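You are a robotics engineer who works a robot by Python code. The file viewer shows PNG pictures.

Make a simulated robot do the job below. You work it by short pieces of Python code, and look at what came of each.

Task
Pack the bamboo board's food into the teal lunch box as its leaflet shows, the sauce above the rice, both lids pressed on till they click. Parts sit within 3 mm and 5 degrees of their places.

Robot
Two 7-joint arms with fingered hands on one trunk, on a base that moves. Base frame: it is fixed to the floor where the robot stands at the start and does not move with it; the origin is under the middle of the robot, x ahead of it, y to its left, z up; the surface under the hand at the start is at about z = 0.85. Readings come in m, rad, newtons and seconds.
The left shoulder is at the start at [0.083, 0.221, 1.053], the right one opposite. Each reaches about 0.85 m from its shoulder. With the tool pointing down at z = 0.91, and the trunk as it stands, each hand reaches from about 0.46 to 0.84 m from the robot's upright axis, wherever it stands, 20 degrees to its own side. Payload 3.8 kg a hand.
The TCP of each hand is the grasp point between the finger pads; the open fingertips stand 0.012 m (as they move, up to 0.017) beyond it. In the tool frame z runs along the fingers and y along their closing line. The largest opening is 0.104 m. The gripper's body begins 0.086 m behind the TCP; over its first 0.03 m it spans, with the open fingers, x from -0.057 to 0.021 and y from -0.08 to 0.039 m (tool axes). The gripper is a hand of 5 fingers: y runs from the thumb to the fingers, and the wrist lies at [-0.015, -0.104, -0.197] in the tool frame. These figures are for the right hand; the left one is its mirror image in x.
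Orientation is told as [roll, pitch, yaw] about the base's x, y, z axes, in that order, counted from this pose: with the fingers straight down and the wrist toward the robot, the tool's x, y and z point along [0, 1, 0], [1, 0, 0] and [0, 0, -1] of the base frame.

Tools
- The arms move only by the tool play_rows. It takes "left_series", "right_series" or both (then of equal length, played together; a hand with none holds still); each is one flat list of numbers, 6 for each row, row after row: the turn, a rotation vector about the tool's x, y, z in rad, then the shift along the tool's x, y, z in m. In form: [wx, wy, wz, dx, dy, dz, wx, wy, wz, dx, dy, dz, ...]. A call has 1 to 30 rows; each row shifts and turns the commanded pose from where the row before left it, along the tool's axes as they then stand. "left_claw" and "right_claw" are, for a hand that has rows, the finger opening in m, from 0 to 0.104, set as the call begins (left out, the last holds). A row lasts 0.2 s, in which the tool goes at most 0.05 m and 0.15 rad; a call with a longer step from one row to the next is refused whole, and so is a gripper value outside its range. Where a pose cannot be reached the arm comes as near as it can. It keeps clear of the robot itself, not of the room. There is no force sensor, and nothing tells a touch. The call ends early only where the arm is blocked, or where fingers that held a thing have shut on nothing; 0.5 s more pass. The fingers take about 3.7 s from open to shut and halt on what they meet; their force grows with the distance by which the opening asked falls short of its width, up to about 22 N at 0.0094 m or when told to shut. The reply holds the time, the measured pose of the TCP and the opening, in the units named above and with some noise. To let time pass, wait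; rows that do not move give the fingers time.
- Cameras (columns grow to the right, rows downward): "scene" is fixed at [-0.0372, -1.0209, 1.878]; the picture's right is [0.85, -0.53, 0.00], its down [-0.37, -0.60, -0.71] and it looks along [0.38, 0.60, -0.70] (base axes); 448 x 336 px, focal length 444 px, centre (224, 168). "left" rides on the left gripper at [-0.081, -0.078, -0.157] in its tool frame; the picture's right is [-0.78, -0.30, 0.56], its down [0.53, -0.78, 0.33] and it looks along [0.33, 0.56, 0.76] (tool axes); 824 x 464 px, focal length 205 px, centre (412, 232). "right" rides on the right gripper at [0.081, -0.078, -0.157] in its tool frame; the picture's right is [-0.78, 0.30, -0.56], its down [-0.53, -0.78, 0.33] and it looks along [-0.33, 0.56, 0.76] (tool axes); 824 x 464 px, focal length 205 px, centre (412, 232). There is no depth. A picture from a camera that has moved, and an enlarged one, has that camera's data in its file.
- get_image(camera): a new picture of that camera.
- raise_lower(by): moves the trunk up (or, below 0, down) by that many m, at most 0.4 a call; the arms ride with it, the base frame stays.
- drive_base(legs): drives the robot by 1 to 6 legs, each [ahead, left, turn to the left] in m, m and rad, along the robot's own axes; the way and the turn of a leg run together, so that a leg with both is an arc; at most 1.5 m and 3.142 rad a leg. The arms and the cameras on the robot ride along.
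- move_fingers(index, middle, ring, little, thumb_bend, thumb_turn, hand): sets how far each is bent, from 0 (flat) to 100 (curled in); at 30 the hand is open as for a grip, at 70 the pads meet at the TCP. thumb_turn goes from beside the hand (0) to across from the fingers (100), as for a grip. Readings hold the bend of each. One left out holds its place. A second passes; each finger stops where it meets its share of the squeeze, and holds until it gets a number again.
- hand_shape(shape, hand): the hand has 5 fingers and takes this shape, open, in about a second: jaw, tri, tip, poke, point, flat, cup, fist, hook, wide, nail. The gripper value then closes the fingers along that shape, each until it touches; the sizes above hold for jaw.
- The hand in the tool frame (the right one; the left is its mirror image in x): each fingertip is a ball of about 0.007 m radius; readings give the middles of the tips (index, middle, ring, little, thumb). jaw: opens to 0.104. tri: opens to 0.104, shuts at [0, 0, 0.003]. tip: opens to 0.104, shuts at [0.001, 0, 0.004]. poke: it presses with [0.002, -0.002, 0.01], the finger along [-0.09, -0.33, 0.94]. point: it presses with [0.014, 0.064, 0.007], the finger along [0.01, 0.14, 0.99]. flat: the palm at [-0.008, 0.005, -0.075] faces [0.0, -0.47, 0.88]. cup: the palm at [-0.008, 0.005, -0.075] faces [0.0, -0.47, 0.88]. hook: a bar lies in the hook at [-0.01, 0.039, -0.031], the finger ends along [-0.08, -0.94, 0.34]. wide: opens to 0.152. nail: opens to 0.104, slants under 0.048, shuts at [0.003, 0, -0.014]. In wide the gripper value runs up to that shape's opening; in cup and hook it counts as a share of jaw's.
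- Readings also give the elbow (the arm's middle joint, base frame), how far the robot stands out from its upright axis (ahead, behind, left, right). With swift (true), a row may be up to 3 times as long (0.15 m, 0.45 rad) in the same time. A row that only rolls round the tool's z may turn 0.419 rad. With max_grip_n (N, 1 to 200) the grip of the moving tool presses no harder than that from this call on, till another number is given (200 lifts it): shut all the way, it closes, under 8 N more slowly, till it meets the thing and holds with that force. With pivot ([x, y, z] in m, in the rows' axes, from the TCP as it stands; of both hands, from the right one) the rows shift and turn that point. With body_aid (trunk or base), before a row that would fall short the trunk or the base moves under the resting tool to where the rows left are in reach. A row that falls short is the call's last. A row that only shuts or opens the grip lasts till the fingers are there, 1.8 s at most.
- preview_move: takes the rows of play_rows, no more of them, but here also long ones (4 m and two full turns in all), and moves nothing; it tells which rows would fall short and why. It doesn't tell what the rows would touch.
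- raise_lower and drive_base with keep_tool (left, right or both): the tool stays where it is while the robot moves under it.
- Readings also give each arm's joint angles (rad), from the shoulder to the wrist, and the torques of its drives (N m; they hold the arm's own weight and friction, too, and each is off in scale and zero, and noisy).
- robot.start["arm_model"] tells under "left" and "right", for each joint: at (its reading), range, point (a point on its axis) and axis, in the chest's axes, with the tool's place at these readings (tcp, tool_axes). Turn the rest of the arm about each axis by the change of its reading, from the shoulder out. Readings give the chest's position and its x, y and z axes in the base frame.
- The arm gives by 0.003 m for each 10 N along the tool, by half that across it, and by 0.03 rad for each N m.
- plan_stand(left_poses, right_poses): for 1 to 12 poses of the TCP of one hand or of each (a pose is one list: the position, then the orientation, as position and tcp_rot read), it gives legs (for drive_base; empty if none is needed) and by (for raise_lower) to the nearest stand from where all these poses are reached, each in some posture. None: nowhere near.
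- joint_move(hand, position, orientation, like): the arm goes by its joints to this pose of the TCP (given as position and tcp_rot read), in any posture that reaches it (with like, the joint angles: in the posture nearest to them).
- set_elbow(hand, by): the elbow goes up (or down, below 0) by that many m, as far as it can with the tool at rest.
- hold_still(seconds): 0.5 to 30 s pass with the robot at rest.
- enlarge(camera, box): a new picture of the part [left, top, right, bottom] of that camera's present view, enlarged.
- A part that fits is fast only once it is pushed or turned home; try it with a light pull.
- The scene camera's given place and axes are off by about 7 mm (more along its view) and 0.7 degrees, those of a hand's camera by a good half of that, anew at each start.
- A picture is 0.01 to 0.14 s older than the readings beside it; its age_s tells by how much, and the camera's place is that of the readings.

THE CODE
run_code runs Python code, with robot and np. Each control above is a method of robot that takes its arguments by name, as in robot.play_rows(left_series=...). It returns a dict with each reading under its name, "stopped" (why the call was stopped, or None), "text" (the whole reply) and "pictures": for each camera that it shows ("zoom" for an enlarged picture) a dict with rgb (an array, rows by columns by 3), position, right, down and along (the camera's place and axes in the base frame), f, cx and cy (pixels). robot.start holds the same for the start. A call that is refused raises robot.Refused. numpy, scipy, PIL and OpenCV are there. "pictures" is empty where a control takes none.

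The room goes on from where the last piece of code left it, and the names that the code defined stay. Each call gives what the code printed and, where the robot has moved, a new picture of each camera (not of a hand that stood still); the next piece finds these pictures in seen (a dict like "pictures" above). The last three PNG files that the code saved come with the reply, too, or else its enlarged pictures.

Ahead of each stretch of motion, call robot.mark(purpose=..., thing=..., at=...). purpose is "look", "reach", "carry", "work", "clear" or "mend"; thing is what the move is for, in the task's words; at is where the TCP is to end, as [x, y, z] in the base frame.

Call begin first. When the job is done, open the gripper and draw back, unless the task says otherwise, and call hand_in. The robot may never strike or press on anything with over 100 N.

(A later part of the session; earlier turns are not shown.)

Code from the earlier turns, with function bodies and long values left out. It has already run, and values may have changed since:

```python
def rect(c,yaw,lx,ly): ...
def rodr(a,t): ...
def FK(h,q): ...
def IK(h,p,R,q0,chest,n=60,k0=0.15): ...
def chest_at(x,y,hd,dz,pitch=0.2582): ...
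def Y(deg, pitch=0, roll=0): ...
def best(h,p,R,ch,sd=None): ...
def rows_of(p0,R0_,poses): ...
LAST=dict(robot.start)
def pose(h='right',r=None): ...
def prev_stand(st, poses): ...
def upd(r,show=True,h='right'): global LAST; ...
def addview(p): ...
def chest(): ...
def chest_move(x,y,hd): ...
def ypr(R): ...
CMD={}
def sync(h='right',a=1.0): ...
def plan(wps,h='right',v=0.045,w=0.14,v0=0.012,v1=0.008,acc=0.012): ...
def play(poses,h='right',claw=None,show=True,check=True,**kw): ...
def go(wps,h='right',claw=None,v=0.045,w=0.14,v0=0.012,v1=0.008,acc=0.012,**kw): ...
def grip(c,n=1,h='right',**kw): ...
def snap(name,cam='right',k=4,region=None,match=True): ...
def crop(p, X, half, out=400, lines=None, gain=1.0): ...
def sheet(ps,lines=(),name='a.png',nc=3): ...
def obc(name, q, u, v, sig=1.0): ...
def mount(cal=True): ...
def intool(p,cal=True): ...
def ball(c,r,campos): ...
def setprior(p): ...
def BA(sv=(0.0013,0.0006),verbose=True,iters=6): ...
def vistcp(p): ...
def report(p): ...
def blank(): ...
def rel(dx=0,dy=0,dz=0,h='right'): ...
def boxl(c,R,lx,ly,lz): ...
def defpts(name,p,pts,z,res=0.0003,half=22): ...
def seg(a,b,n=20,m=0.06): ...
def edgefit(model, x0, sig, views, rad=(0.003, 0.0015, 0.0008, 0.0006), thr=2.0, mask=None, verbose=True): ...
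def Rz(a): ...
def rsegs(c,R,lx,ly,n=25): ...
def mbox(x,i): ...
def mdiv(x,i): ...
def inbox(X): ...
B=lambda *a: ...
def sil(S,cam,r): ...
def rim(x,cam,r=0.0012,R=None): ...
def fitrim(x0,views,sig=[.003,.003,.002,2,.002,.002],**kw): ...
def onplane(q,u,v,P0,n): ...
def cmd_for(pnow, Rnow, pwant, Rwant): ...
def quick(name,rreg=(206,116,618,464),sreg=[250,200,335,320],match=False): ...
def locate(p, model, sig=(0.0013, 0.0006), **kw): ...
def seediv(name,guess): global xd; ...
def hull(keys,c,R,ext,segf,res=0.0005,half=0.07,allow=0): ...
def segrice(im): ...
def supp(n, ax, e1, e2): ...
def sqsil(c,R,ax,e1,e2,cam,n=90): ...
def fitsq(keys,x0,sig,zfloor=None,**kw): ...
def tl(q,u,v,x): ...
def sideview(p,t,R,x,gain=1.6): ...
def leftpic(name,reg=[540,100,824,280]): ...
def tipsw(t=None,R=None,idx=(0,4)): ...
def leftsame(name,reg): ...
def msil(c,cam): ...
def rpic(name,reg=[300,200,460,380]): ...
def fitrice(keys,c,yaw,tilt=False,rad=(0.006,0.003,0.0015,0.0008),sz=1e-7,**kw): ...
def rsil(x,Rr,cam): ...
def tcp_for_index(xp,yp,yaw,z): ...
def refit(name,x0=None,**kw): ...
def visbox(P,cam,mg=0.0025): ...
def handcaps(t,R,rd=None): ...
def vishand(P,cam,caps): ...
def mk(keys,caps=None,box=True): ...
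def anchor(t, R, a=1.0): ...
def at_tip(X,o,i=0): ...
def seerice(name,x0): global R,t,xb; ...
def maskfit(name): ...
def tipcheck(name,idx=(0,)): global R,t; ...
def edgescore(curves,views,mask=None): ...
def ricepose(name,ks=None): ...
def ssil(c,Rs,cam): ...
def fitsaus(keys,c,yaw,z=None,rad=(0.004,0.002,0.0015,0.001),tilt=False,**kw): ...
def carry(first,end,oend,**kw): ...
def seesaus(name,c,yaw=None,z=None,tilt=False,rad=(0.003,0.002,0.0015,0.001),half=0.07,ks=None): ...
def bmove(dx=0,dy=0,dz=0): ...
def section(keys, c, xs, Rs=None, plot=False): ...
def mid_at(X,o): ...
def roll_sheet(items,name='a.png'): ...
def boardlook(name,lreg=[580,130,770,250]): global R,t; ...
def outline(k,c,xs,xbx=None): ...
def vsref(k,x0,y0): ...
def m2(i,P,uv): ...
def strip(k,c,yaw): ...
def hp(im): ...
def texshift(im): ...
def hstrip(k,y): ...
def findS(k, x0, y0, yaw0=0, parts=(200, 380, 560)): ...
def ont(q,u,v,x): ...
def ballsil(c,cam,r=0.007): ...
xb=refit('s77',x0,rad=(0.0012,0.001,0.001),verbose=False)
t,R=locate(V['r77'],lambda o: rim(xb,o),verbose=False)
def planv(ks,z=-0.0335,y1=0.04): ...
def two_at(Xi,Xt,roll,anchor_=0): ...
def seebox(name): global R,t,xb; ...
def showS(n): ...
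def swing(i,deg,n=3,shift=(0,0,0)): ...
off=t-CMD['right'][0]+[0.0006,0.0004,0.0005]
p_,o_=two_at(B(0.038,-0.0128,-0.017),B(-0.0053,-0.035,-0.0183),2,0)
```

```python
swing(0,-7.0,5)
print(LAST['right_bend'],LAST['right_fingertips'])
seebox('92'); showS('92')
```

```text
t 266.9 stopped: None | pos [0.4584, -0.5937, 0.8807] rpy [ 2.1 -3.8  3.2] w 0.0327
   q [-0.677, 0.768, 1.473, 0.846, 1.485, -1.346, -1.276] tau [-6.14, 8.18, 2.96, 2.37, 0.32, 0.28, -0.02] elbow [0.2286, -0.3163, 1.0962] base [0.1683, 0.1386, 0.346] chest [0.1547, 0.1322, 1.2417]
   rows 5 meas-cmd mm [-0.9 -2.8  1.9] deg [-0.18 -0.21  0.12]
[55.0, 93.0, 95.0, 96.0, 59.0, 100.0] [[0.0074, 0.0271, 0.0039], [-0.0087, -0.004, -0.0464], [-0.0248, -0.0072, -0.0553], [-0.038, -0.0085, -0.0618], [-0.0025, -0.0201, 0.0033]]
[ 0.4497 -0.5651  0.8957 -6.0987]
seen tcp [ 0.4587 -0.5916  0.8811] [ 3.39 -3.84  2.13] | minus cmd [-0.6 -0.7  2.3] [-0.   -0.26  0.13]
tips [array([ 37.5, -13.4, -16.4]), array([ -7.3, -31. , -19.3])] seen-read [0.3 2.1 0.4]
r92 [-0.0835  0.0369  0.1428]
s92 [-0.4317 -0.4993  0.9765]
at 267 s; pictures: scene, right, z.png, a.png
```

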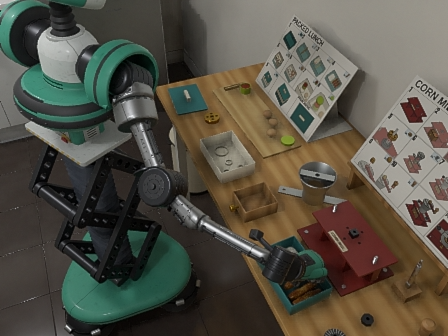

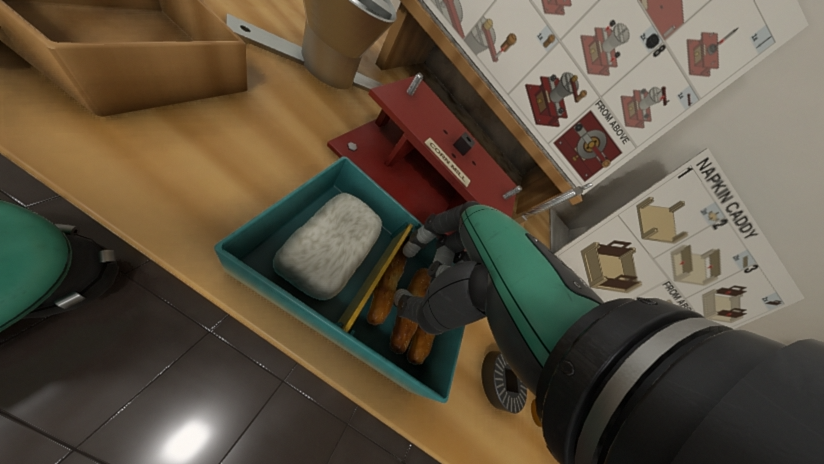

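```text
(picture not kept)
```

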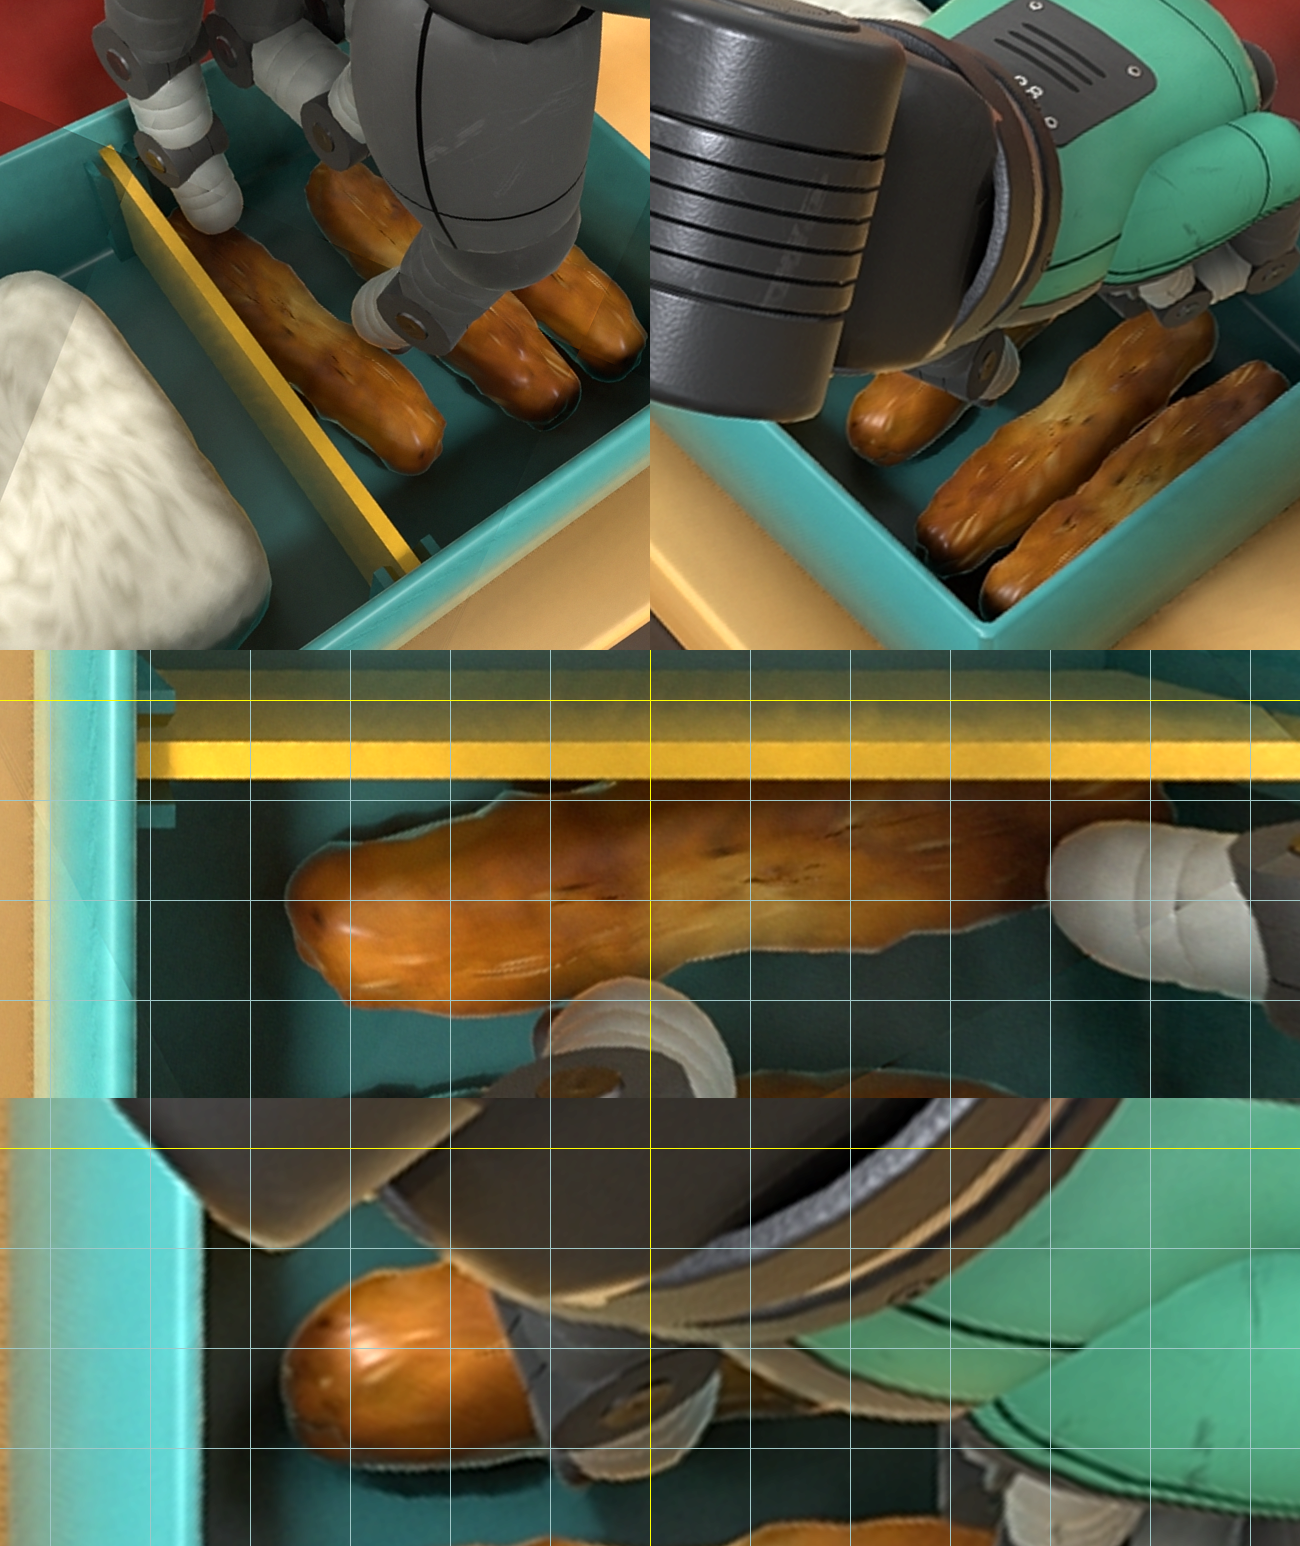

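```python
swing(0,-2.5,2)
go([(bmove(0,-0.001,0.006),None),(bmove(-0.007,-0.001,0.009),None)],v=0.005)
upd(robot.move_fingers(index=45,hand='right')); print(LAST['right_bend'],LAST['right_fingertips'])
seebox('93'); showS('93')
```

```text
t 267.7 stopped: None | pos [0.4569, -0.5912, 0.8808] rpy [ 1.9 -4.   0.8] w 0.0328
   q [-0.679, 0.724, 1.477, 0.916, 1.47, -1.316, -1.216] tau [-6.15, 8.14, 2.97, 2.19, 0.36, 0.23, 0.0] elbow [0.2177, -0.3078, 1.0924] base [0.1682, 0.1386, 0.346] chest [0.1547, 0.1322, 1.2417]
   rows 2 meas-cmd mm [-2.  -1.5  2. ] deg [-0.09 -0.44 -0.05]
t 268.7 stopped: None | pos [0.4492, -0.5918, 0.8875] rpy [ 1.8 -3.8  0.9] w 0.0329
   q [-0.726, 0.714, 1.48, 0.941, 1.508, -1.316, -1.206] tau [-5.56, 8.86, 4.12, 2.26, 0.77, 0.21, -0.06] elbow [0.2076, -0.3094, 1.0934] base [0.1682, 0.1386, 0.346] chest [0.1549, 0.1317, 1.2417]
   rows 3 meas-cmd mm [-2.6 -1.9 -0.3] deg [ 0.02 -0.26 -0.22]
t 269.6 stopped: None | pos [0.4491, -0.5917, 0.8874] rpy [ 1.8 -3.8  0.9] w 0.0456
   q [-0.726, 0.714, 1.48, 0.941, 1.508, -1.318, -1.206] tau [-6.22, 8.91, 4.17, 2.54, 0.77, 0.27, 0.01] elbow [0.2076, -0.3094, 1.0934] base [0.1682, 0.1386, 0.346] chest [0.1549, 0.1317, 1.2417]
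[45.0, 93.0, 95.0, 96.0, 59.0, 100.0] [[0.0059, 0.04, 0.0035], [-0.0087, -0.004, -0.0464], [-0.0248, -0.0072, -0.0553], [-0.038, -0.0085, -0.0618], [-0.0007, -0.021, 0.0025]]
[ 0.4497 -0.5651  0.8957 -6.1162]
seen tcp [ 0.4503 -0.5905  0.8879] [ 0.9  -3.82  1.82] | minus cmd [-1.5 -0.5  0.2] [ 0.01 -0.24 -0.18]
tips [array([ 42.5, -14.3,  -8.4]), array([-17.2, -28.4, -11.7])] seen-read [1.2 1.2 0.5]
r93 [-0.0893  0.042   0.1493]
s93 [-0.4315 -0.4995  0.9765]
at 270 s; pictures: scene, right, z.png, a.png
```

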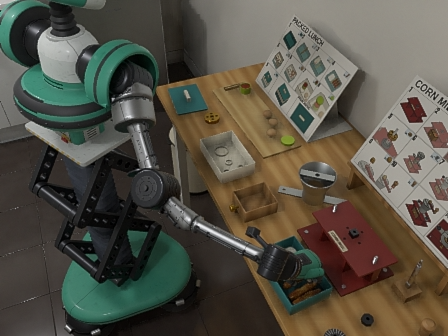

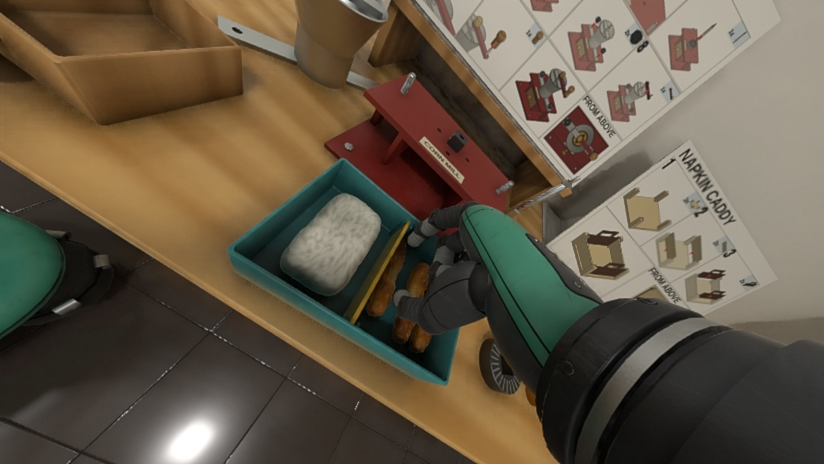

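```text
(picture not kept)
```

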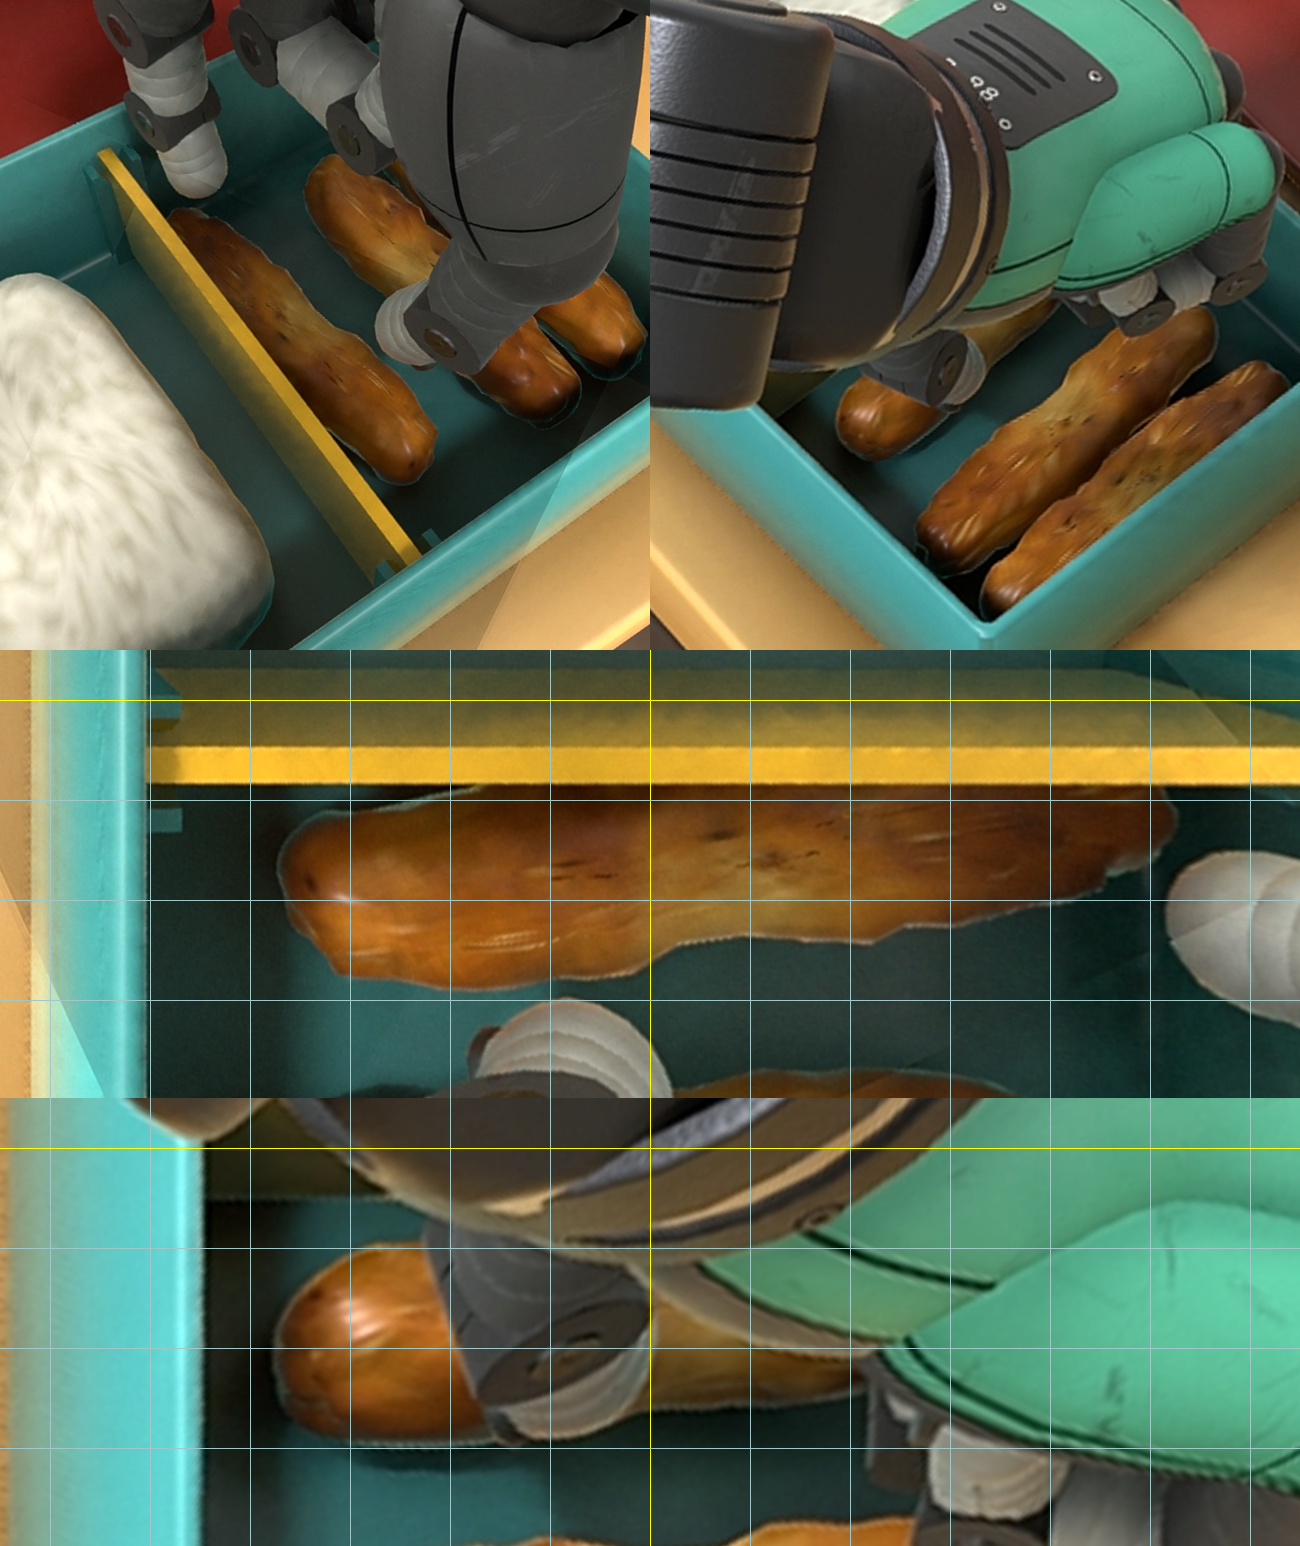

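```python
off=np.array([-0.0002,0.0001,0.0008])
p_,o_=two_at(B(0.0430,-0.0108,-0.0182),B(-0.0145,-0.0315,-0.0165),7,0)
go([(p_-off+[0,0,0.005],o_),(p_-off+[0,0,-0.0016],o_)],v=0.003,w=0.05)
print(LAST['right_bend'],LAST['right_fingertips'])
seebox('94'); showS('94')
```

```text
orient [7.4 1.4 7. ] spacing 61.4 wanted 61.1
t 271.3 stopped: None | pos [0.4512, -0.5932, 0.8811] rpy [6.8 1.2 7.2] w 0.0467
   q [-0.703, 0.935, 1.415, 0.586, 1.524, -1.44, -1.36] tau [-4.92, 8.61, 2.52, 2.01, 0.42, 0.04, -0.04] elbow [0.2577, -0.3301, 1.1296] base [0.1682, 0.1386, 0.346] chest [0.1548, 0.1321, 1.2418]
   rows 6 meas-cmd mm [-1.5 -1.3  2.2] deg [-0.22 -0.22 -0.18]
[45.0, 93.0, 95.0, 96.0, 59.0, 100.0] [[0.0059, 0.04, 0.0035], [-0.0087, -0.004, -0.0464], [-0.0248, -0.0072, -0.0553], [-0.038, -0.0085, -0.0618], [-0.0007, -0.021, 0.0025]]
[ 0.4497 -0.5651  0.8957 -6.1111]
seen tcp [ 0.4511 -0.5919  0.8812] [7.32 1.12 6.75] | minus cmd [-1.6 -0.1  2.3] [-0.12 -0.31 -0.25]
tips [array([ 41.6, -11.2, -18.1]), array([-16.1, -31.8, -16.7])] seen-read [-0.1  1.3  0.1]
r94 [-0.0784  0.0193  0.1553]
s94 [-0.4316 -0.4994  0.9765]
at 271 s; pictures: scene, right, z.png, a.png
```

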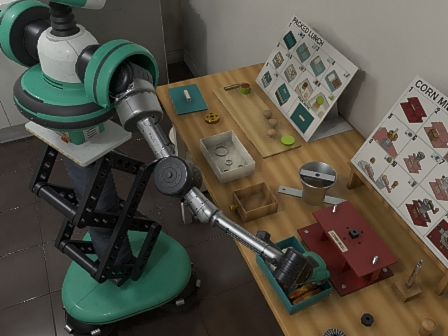

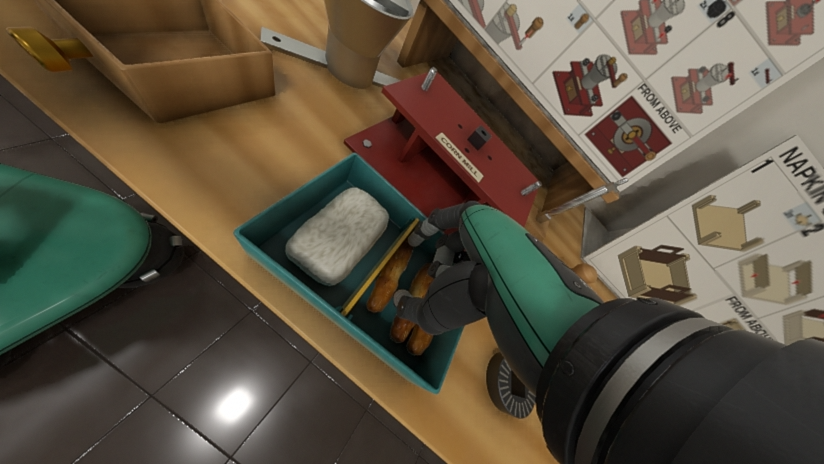

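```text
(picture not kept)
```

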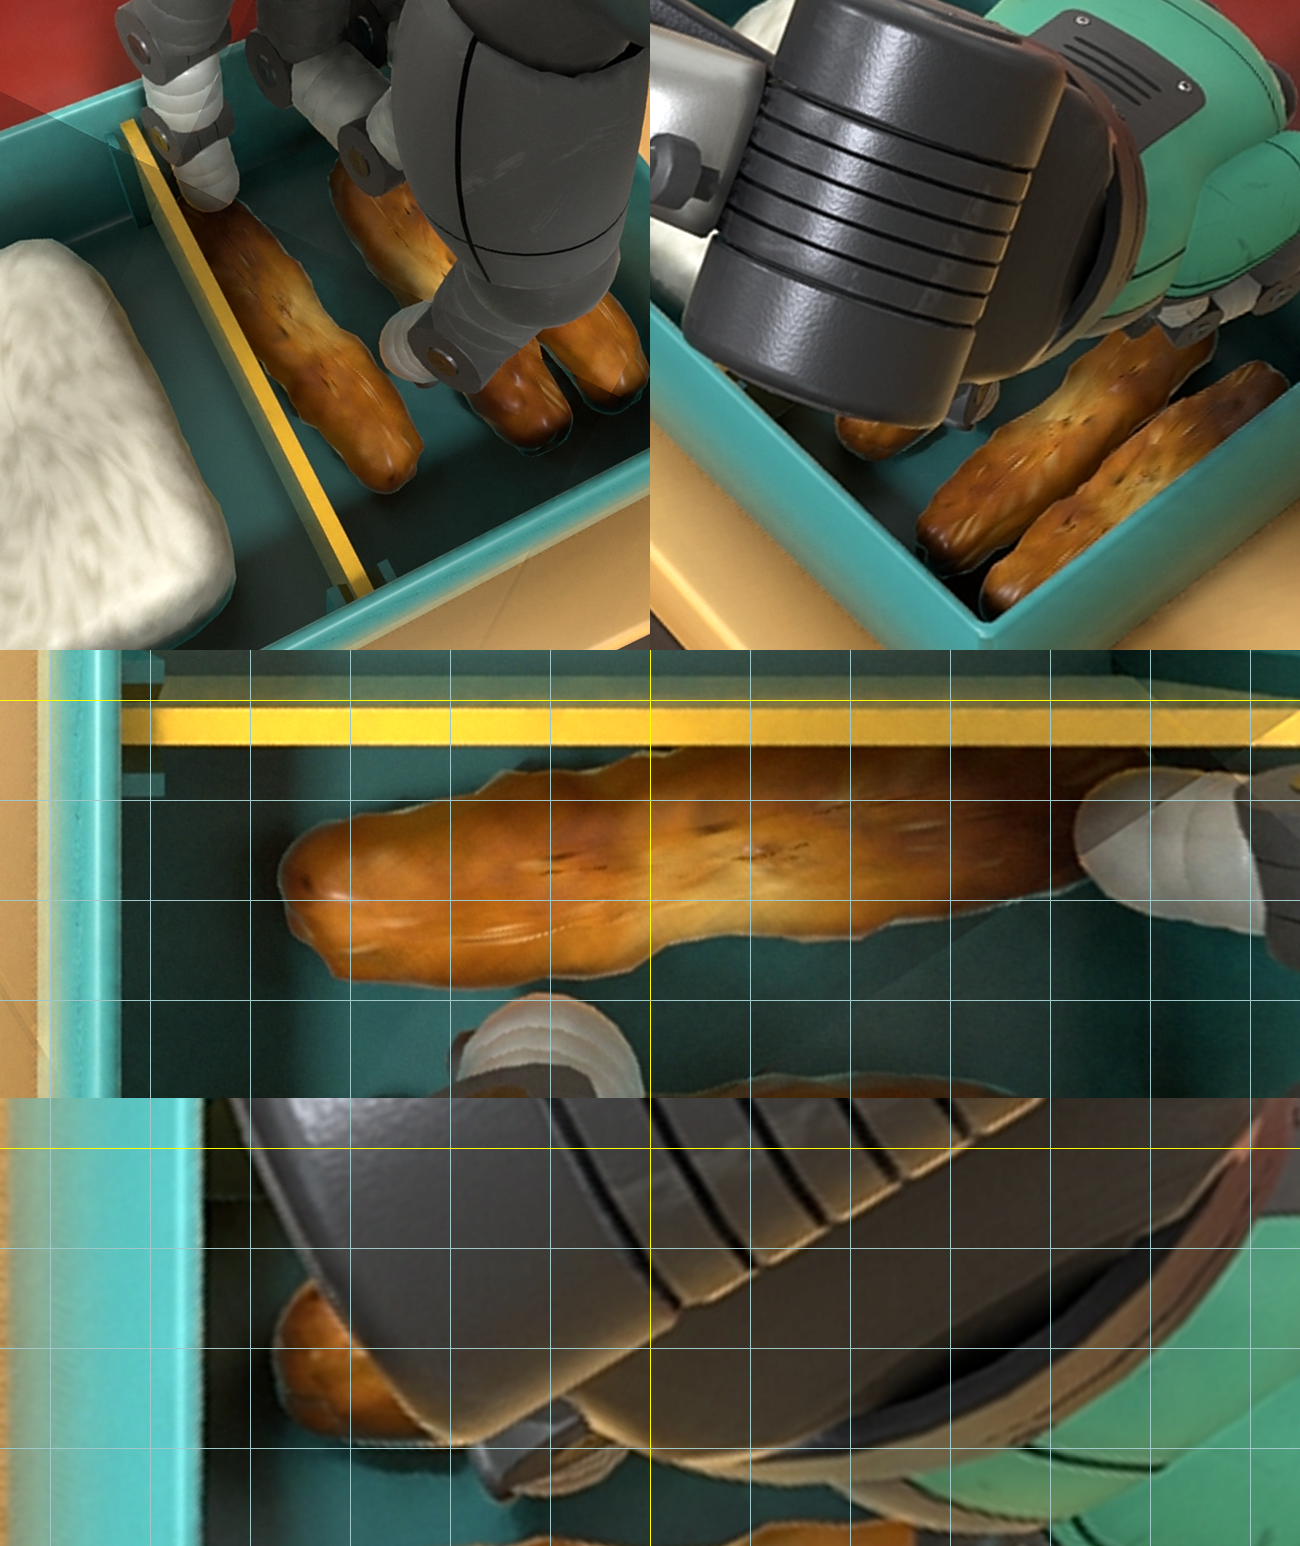

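```python
go([(bmove(-0.005,-0.0014,0),None)],v=0.0015)
print(LAST['right_bend'],LAST['right_fingertips'])
seebox('95'); showS('95')
```

```text
t 272.6 stopped: None | pos [0.446, -0.5943, 0.88] rpy [6.9 1.3 7.2] w 0.0477
   q [-0.71, 0.937, 1.422, 0.572, 1.524, -1.445, -1.372] tau [-5.05, 9.25, 2.28, 2.11, 0.54, 0.13, -0.01] elbow [0.2597, -0.3343, 1.1294] base [0.1682, 0.1385, 0.346] chest [0.1548, 0.1318, 1.2417]
   rows 4 meas-cmd mm [-1.6 -1.6  1.1] deg [-0.28 -0.11 -0.12]
[44.0, 93.0, 95.0, 96.0, 59.0, 100.0] [[0.006, 0.0407, 0.0031], [-0.0087, -0.004, -0.0464], [-0.0248, -0.0072, -0.0553], [-0.038, -0.0085, -0.0618], [-0.0007, -0.021, 0.0025]]
[ 0.4496 -0.5651  0.8957 -6.0923]
seen tcp [ 0.4464 -0.5936  0.8806] [7.29 1.25 6.85] | minus cmd [-1.2 -0.9  1.7] [-0.15 -0.18 -0.15]
tips [array([ 37.9, -13.2, -18.4]), array([-20.5, -34. , -17.2])] seen-read [0.4 0.7 0.6]
r95 [-0.0823  0.017   0.1549]
s95 [-0.4316 -0.4992  0.9765]
at 273 s; pictures: scene, right, z.png, a.png
```

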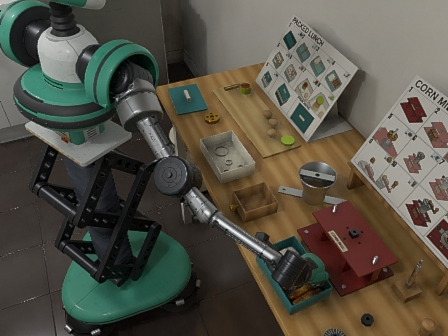

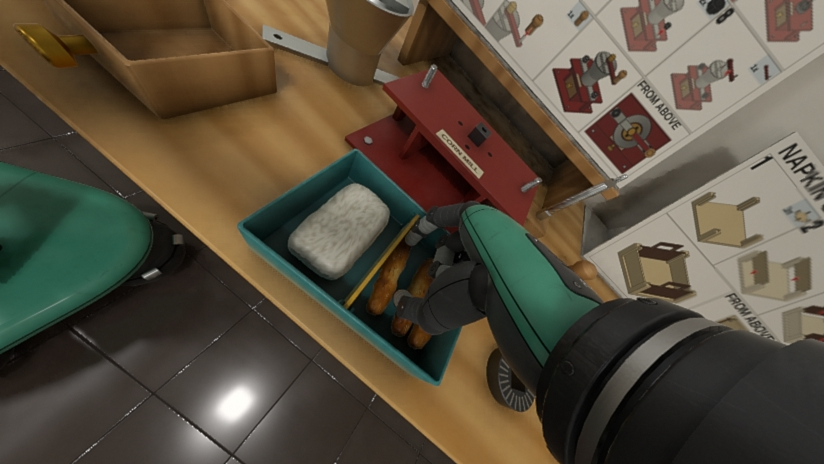

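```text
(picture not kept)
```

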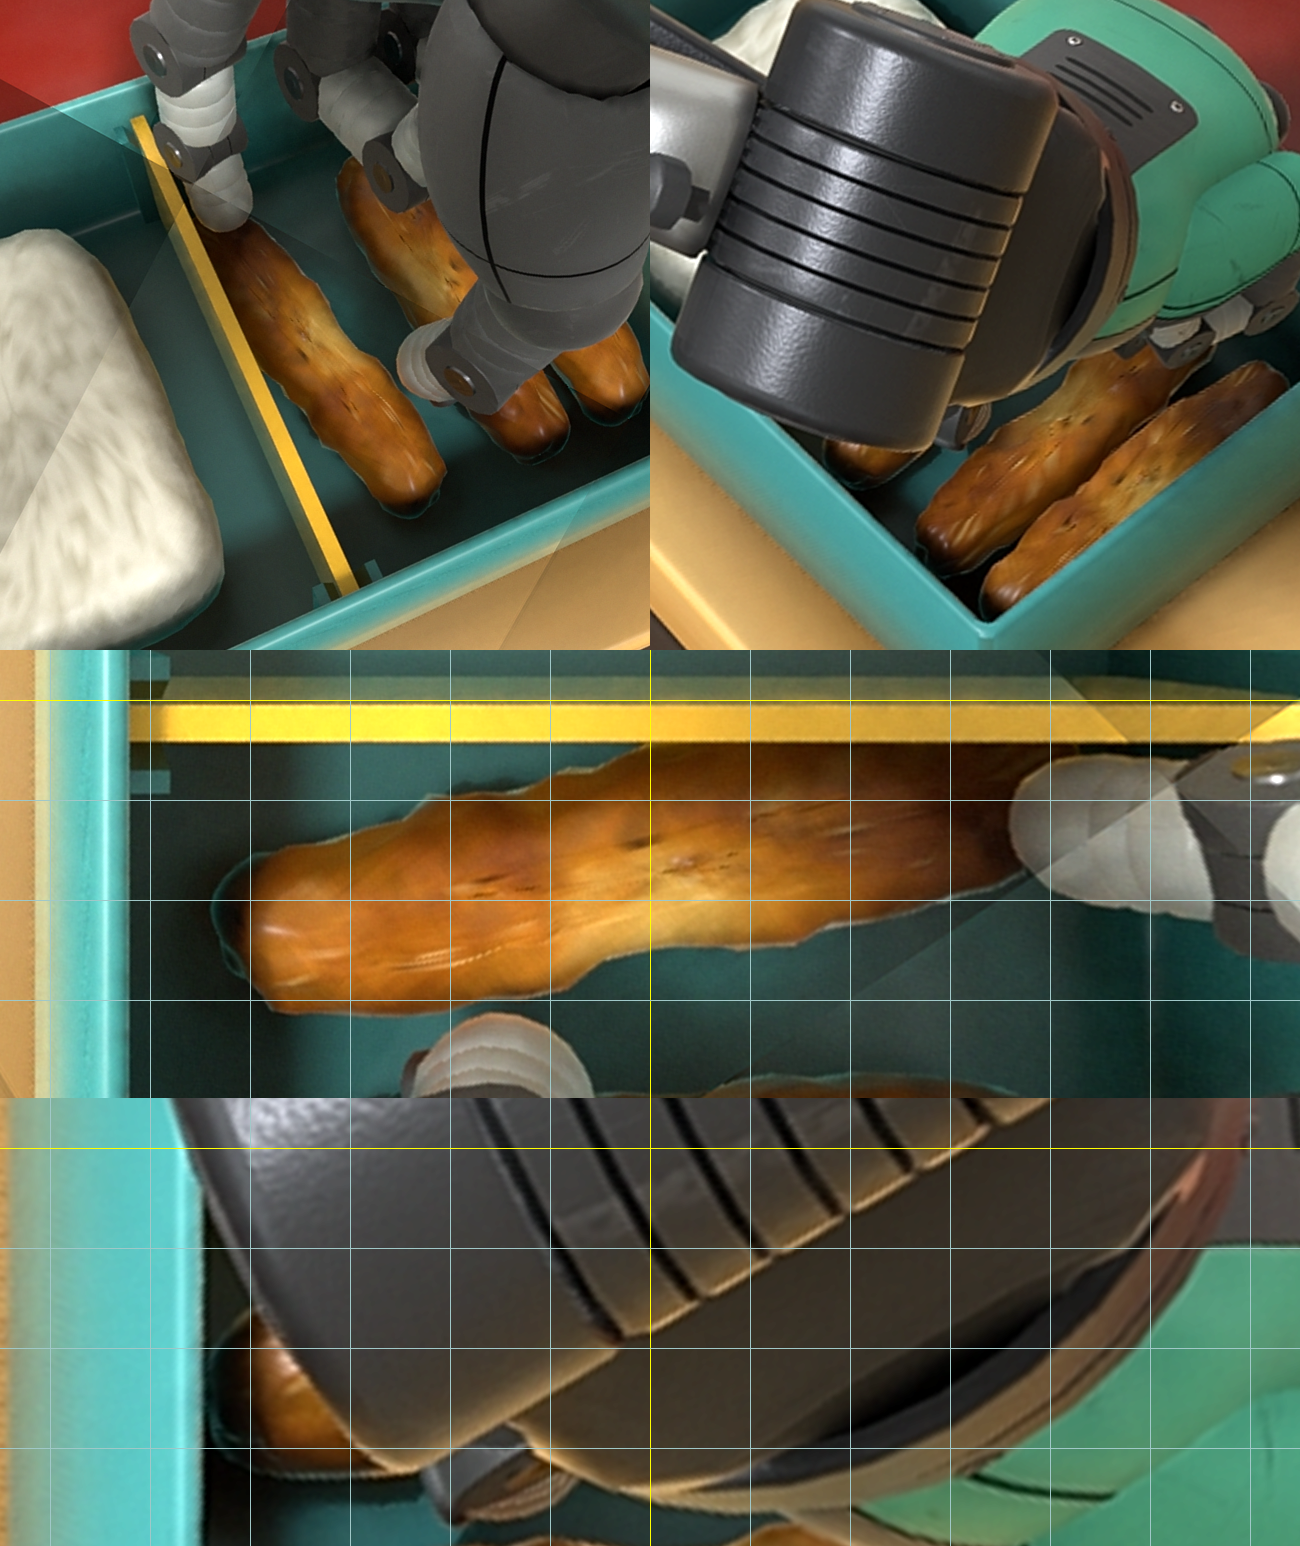

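```python
def turn_about(i,dyaw,dpitch=0,droll=0,n=4,shift=(0,0,0)):
    p0,R0=CMD['right']; f=np.array(LAST['right_fingertips'][i]); pv=p0+R0@f; o=ypr(R0); P=[]
    for s in np.linspace(0,1,n+1)[1:]:
        R1=Y(*(o+s*np.array([dyaw,dpitch,droll]))); P.append((pv-R1@f+Rz(xb[3])@np.array(shift)*s,R1))
    return play(P)
turn_about(0,-6.0,-1.3,0,5,shift=(0.0005,0,-0.0005))
seebox('96'); showS('96')
```

```text
t 274.3 stopped: None | pos [0.4446, -0.5901, 0.8782] rpy [6.7 0.1 1.6] w 0.0461
   q [-0.721, 0.82, 1.447, 0.759, 1.511, -1.386, -1.227] tau [-6.15, 8.98, 3.46, 2.17, 0.63, 0.18, 0.02] elbow [0.2314, -0.322, 1.11] base [0.1682, 0.1386, 0.346] chest [0.155, 0.1318, 1.2417]
   rows 5 meas-cmd mm [-2.4 -1.5  0.8] deg [ 0.17 -0.01 -0.3 ]
[ 0.4496 -0.565   0.8957 -6.1078]
seen tcp [ 0.4457 -0.5894  0.8785] [1.61 0.1  6.7 ] | minus cmd [-1.3 -0.8  1. ] [ 0.18 -0.03 -0.3 ]
tips [array([ 37.2, -13.9, -20.4]), array([-22.1, -27.8, -19.8])] seen-read [1.1 0.7 0.3]
r96 [-0.082   0.029   0.1512]
s96 [-0.4315 -0.4994  0.9765]
at 275 s; pictures: scene, right, z.png, a.png
```

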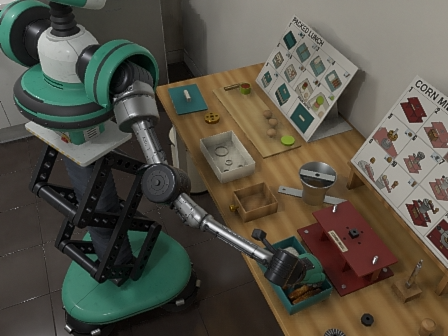

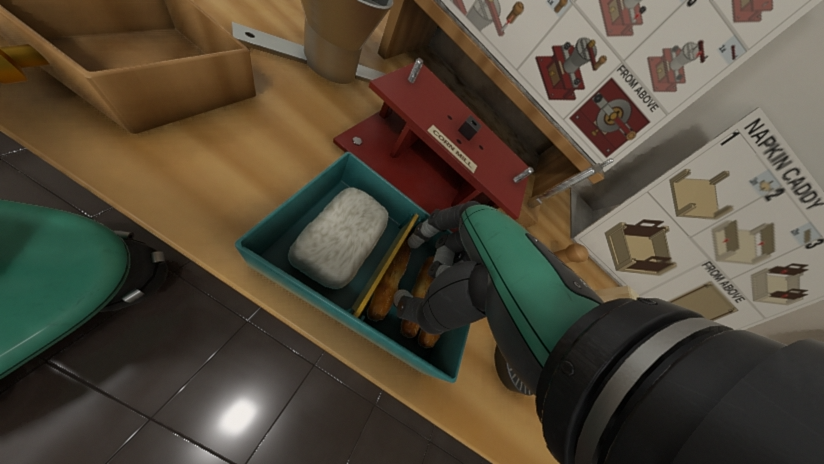

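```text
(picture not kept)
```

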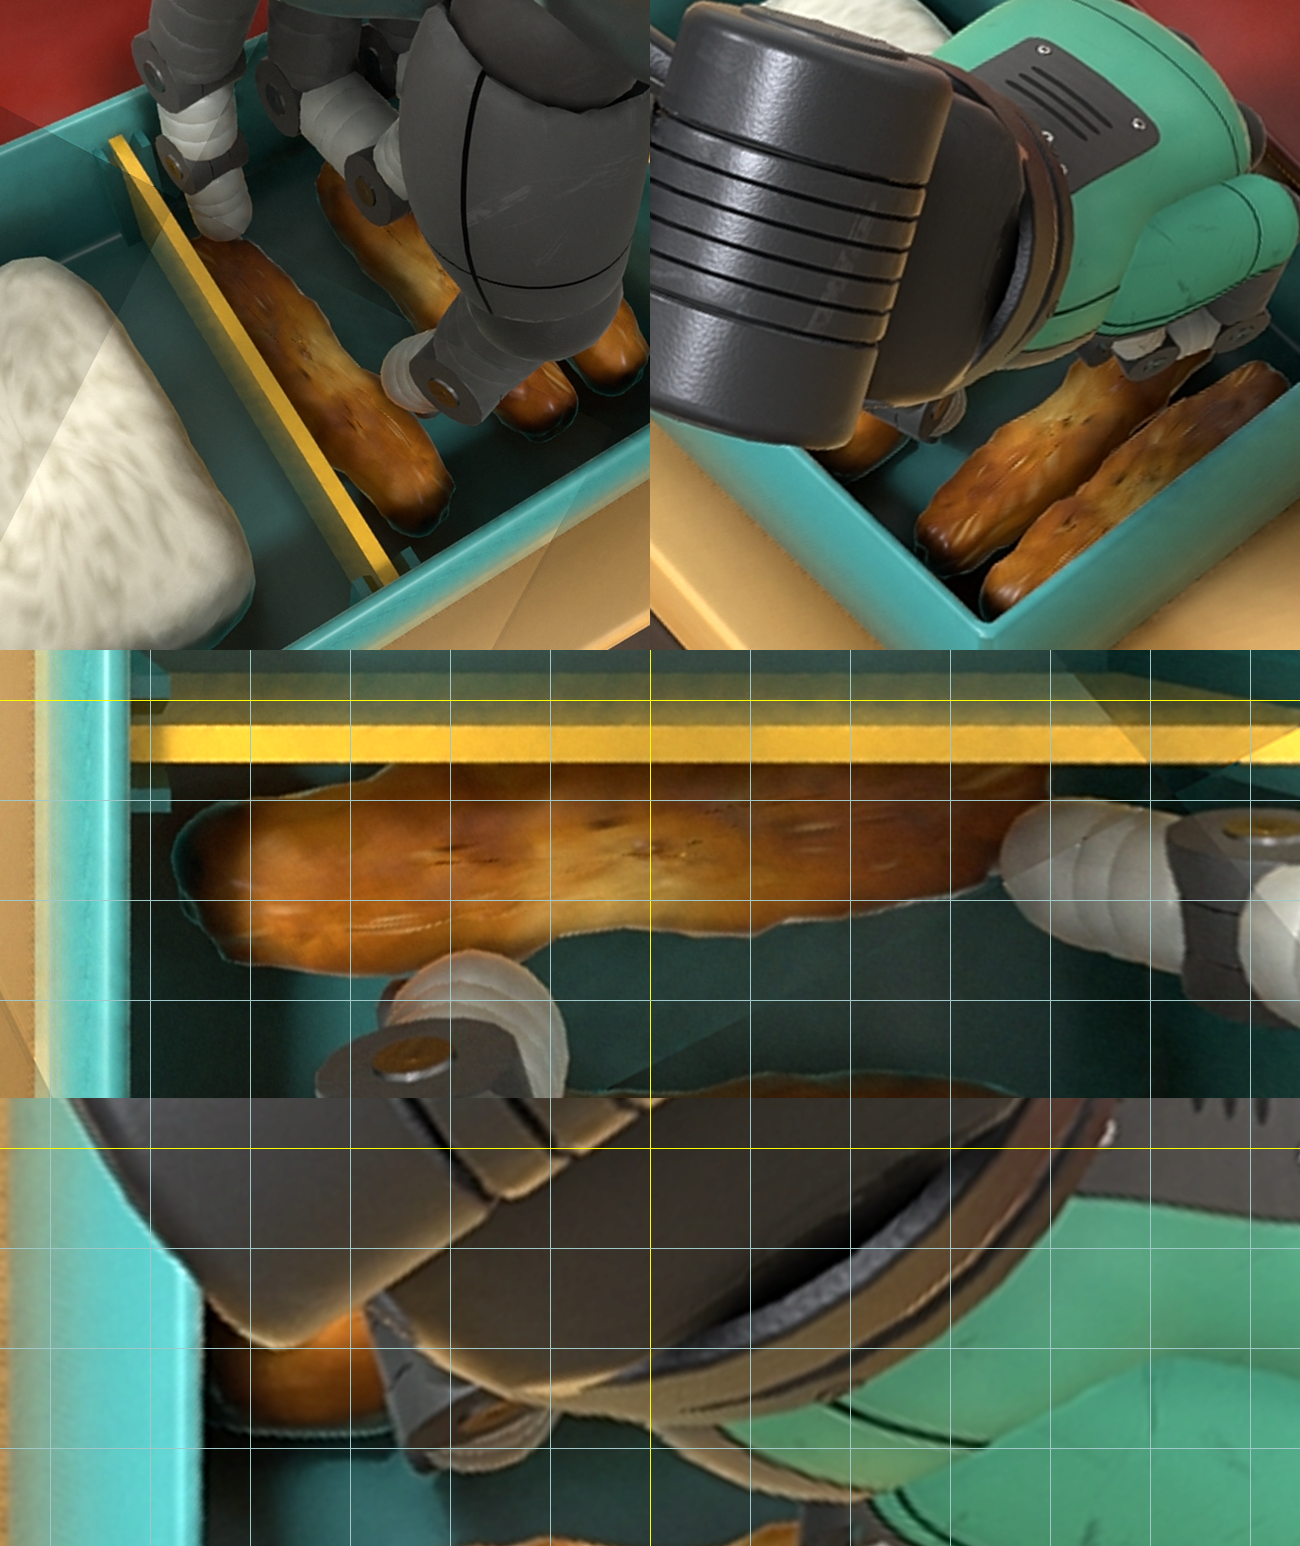

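```python
off=np.array([-0.0008,-0.0003,0.0008])
oW=(-4,8,17)
p_,_=at_tip(B(0.003,-0.0098,-0.0135),oW,0)
p1,o1=at_tip(B(0.03,-0.0145,-0.010),(0,3,9),0)
p2,o2=at_tip(B(0.006,-0.012,-0.0105),oW,0)
go([(bmove(0,0,0.006),None),(p1-off,o1),(p2-off,o2),(p_-off,oW)],v=0.008,w=0.08,v1=0.002,acc=0.004)
print(LAST['right_bend'],LAST['right_fingertips'])
seebox('97'); showS('97')
```

```text
t 276.4 stopped: None | pos [0.4112, -0.579, 0.8901] rpy [17.   7.8 -4.1] w 0.0458
   q [-0.792, 0.876, 1.468, 0.654, 1.506, -1.515, -1.059] tau [-5.92, 7.8, 2.95, 1.92, 0.52, -0.03, 0.01] elbow [0.2332, -0.3327, 1.129] base [0.1683, 0.1386, 0.346] chest [0.1552, 0.1316, 1.2417]
   rows 7 meas-cmd mm [-1.9 -1.   1.1] deg [-0.13 -0.21  0.02]
[45.0, 93.0, 95.0, 96.0, 60.0, 100.0] [[0.0051, 0.0396, 0.0037], [-0.0087, -0.004, -0.0464], [-0.0248, -0.0072, -0.0553], [-0.038, -0.0085, -0.0618], [-0.0011, -0.0212, 0.0033]]
[ 0.4499 -0.5659  0.8957 -7.0845]
seen tcp [ 0.4148 -0.5805  0.8897] [-2.37  7.65 16.3 ] | minus cmd [ 1.7 -2.5  0.8] [ 1.63 -0.35 -0.7 ]
tips [array([  5.2,  -9.7, -13.4]), array([-54.5, -20.7,  -6.6])] seen-read [ 3.6 -1.5 -0.4]
r97 [-0.0847  0.012   0.1788]
s97 [-0.4234 -0.5059  0.9765]
at 277 s; pictures: scene, right, z.png, a.png
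```

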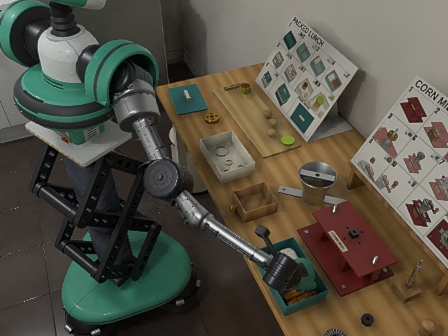

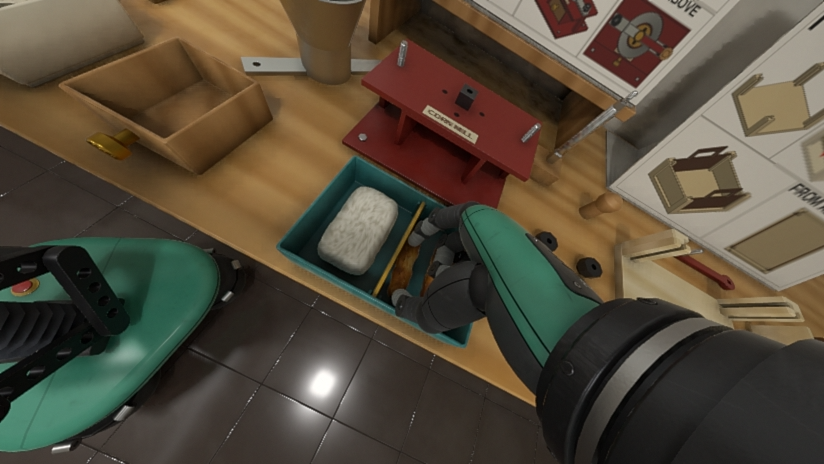

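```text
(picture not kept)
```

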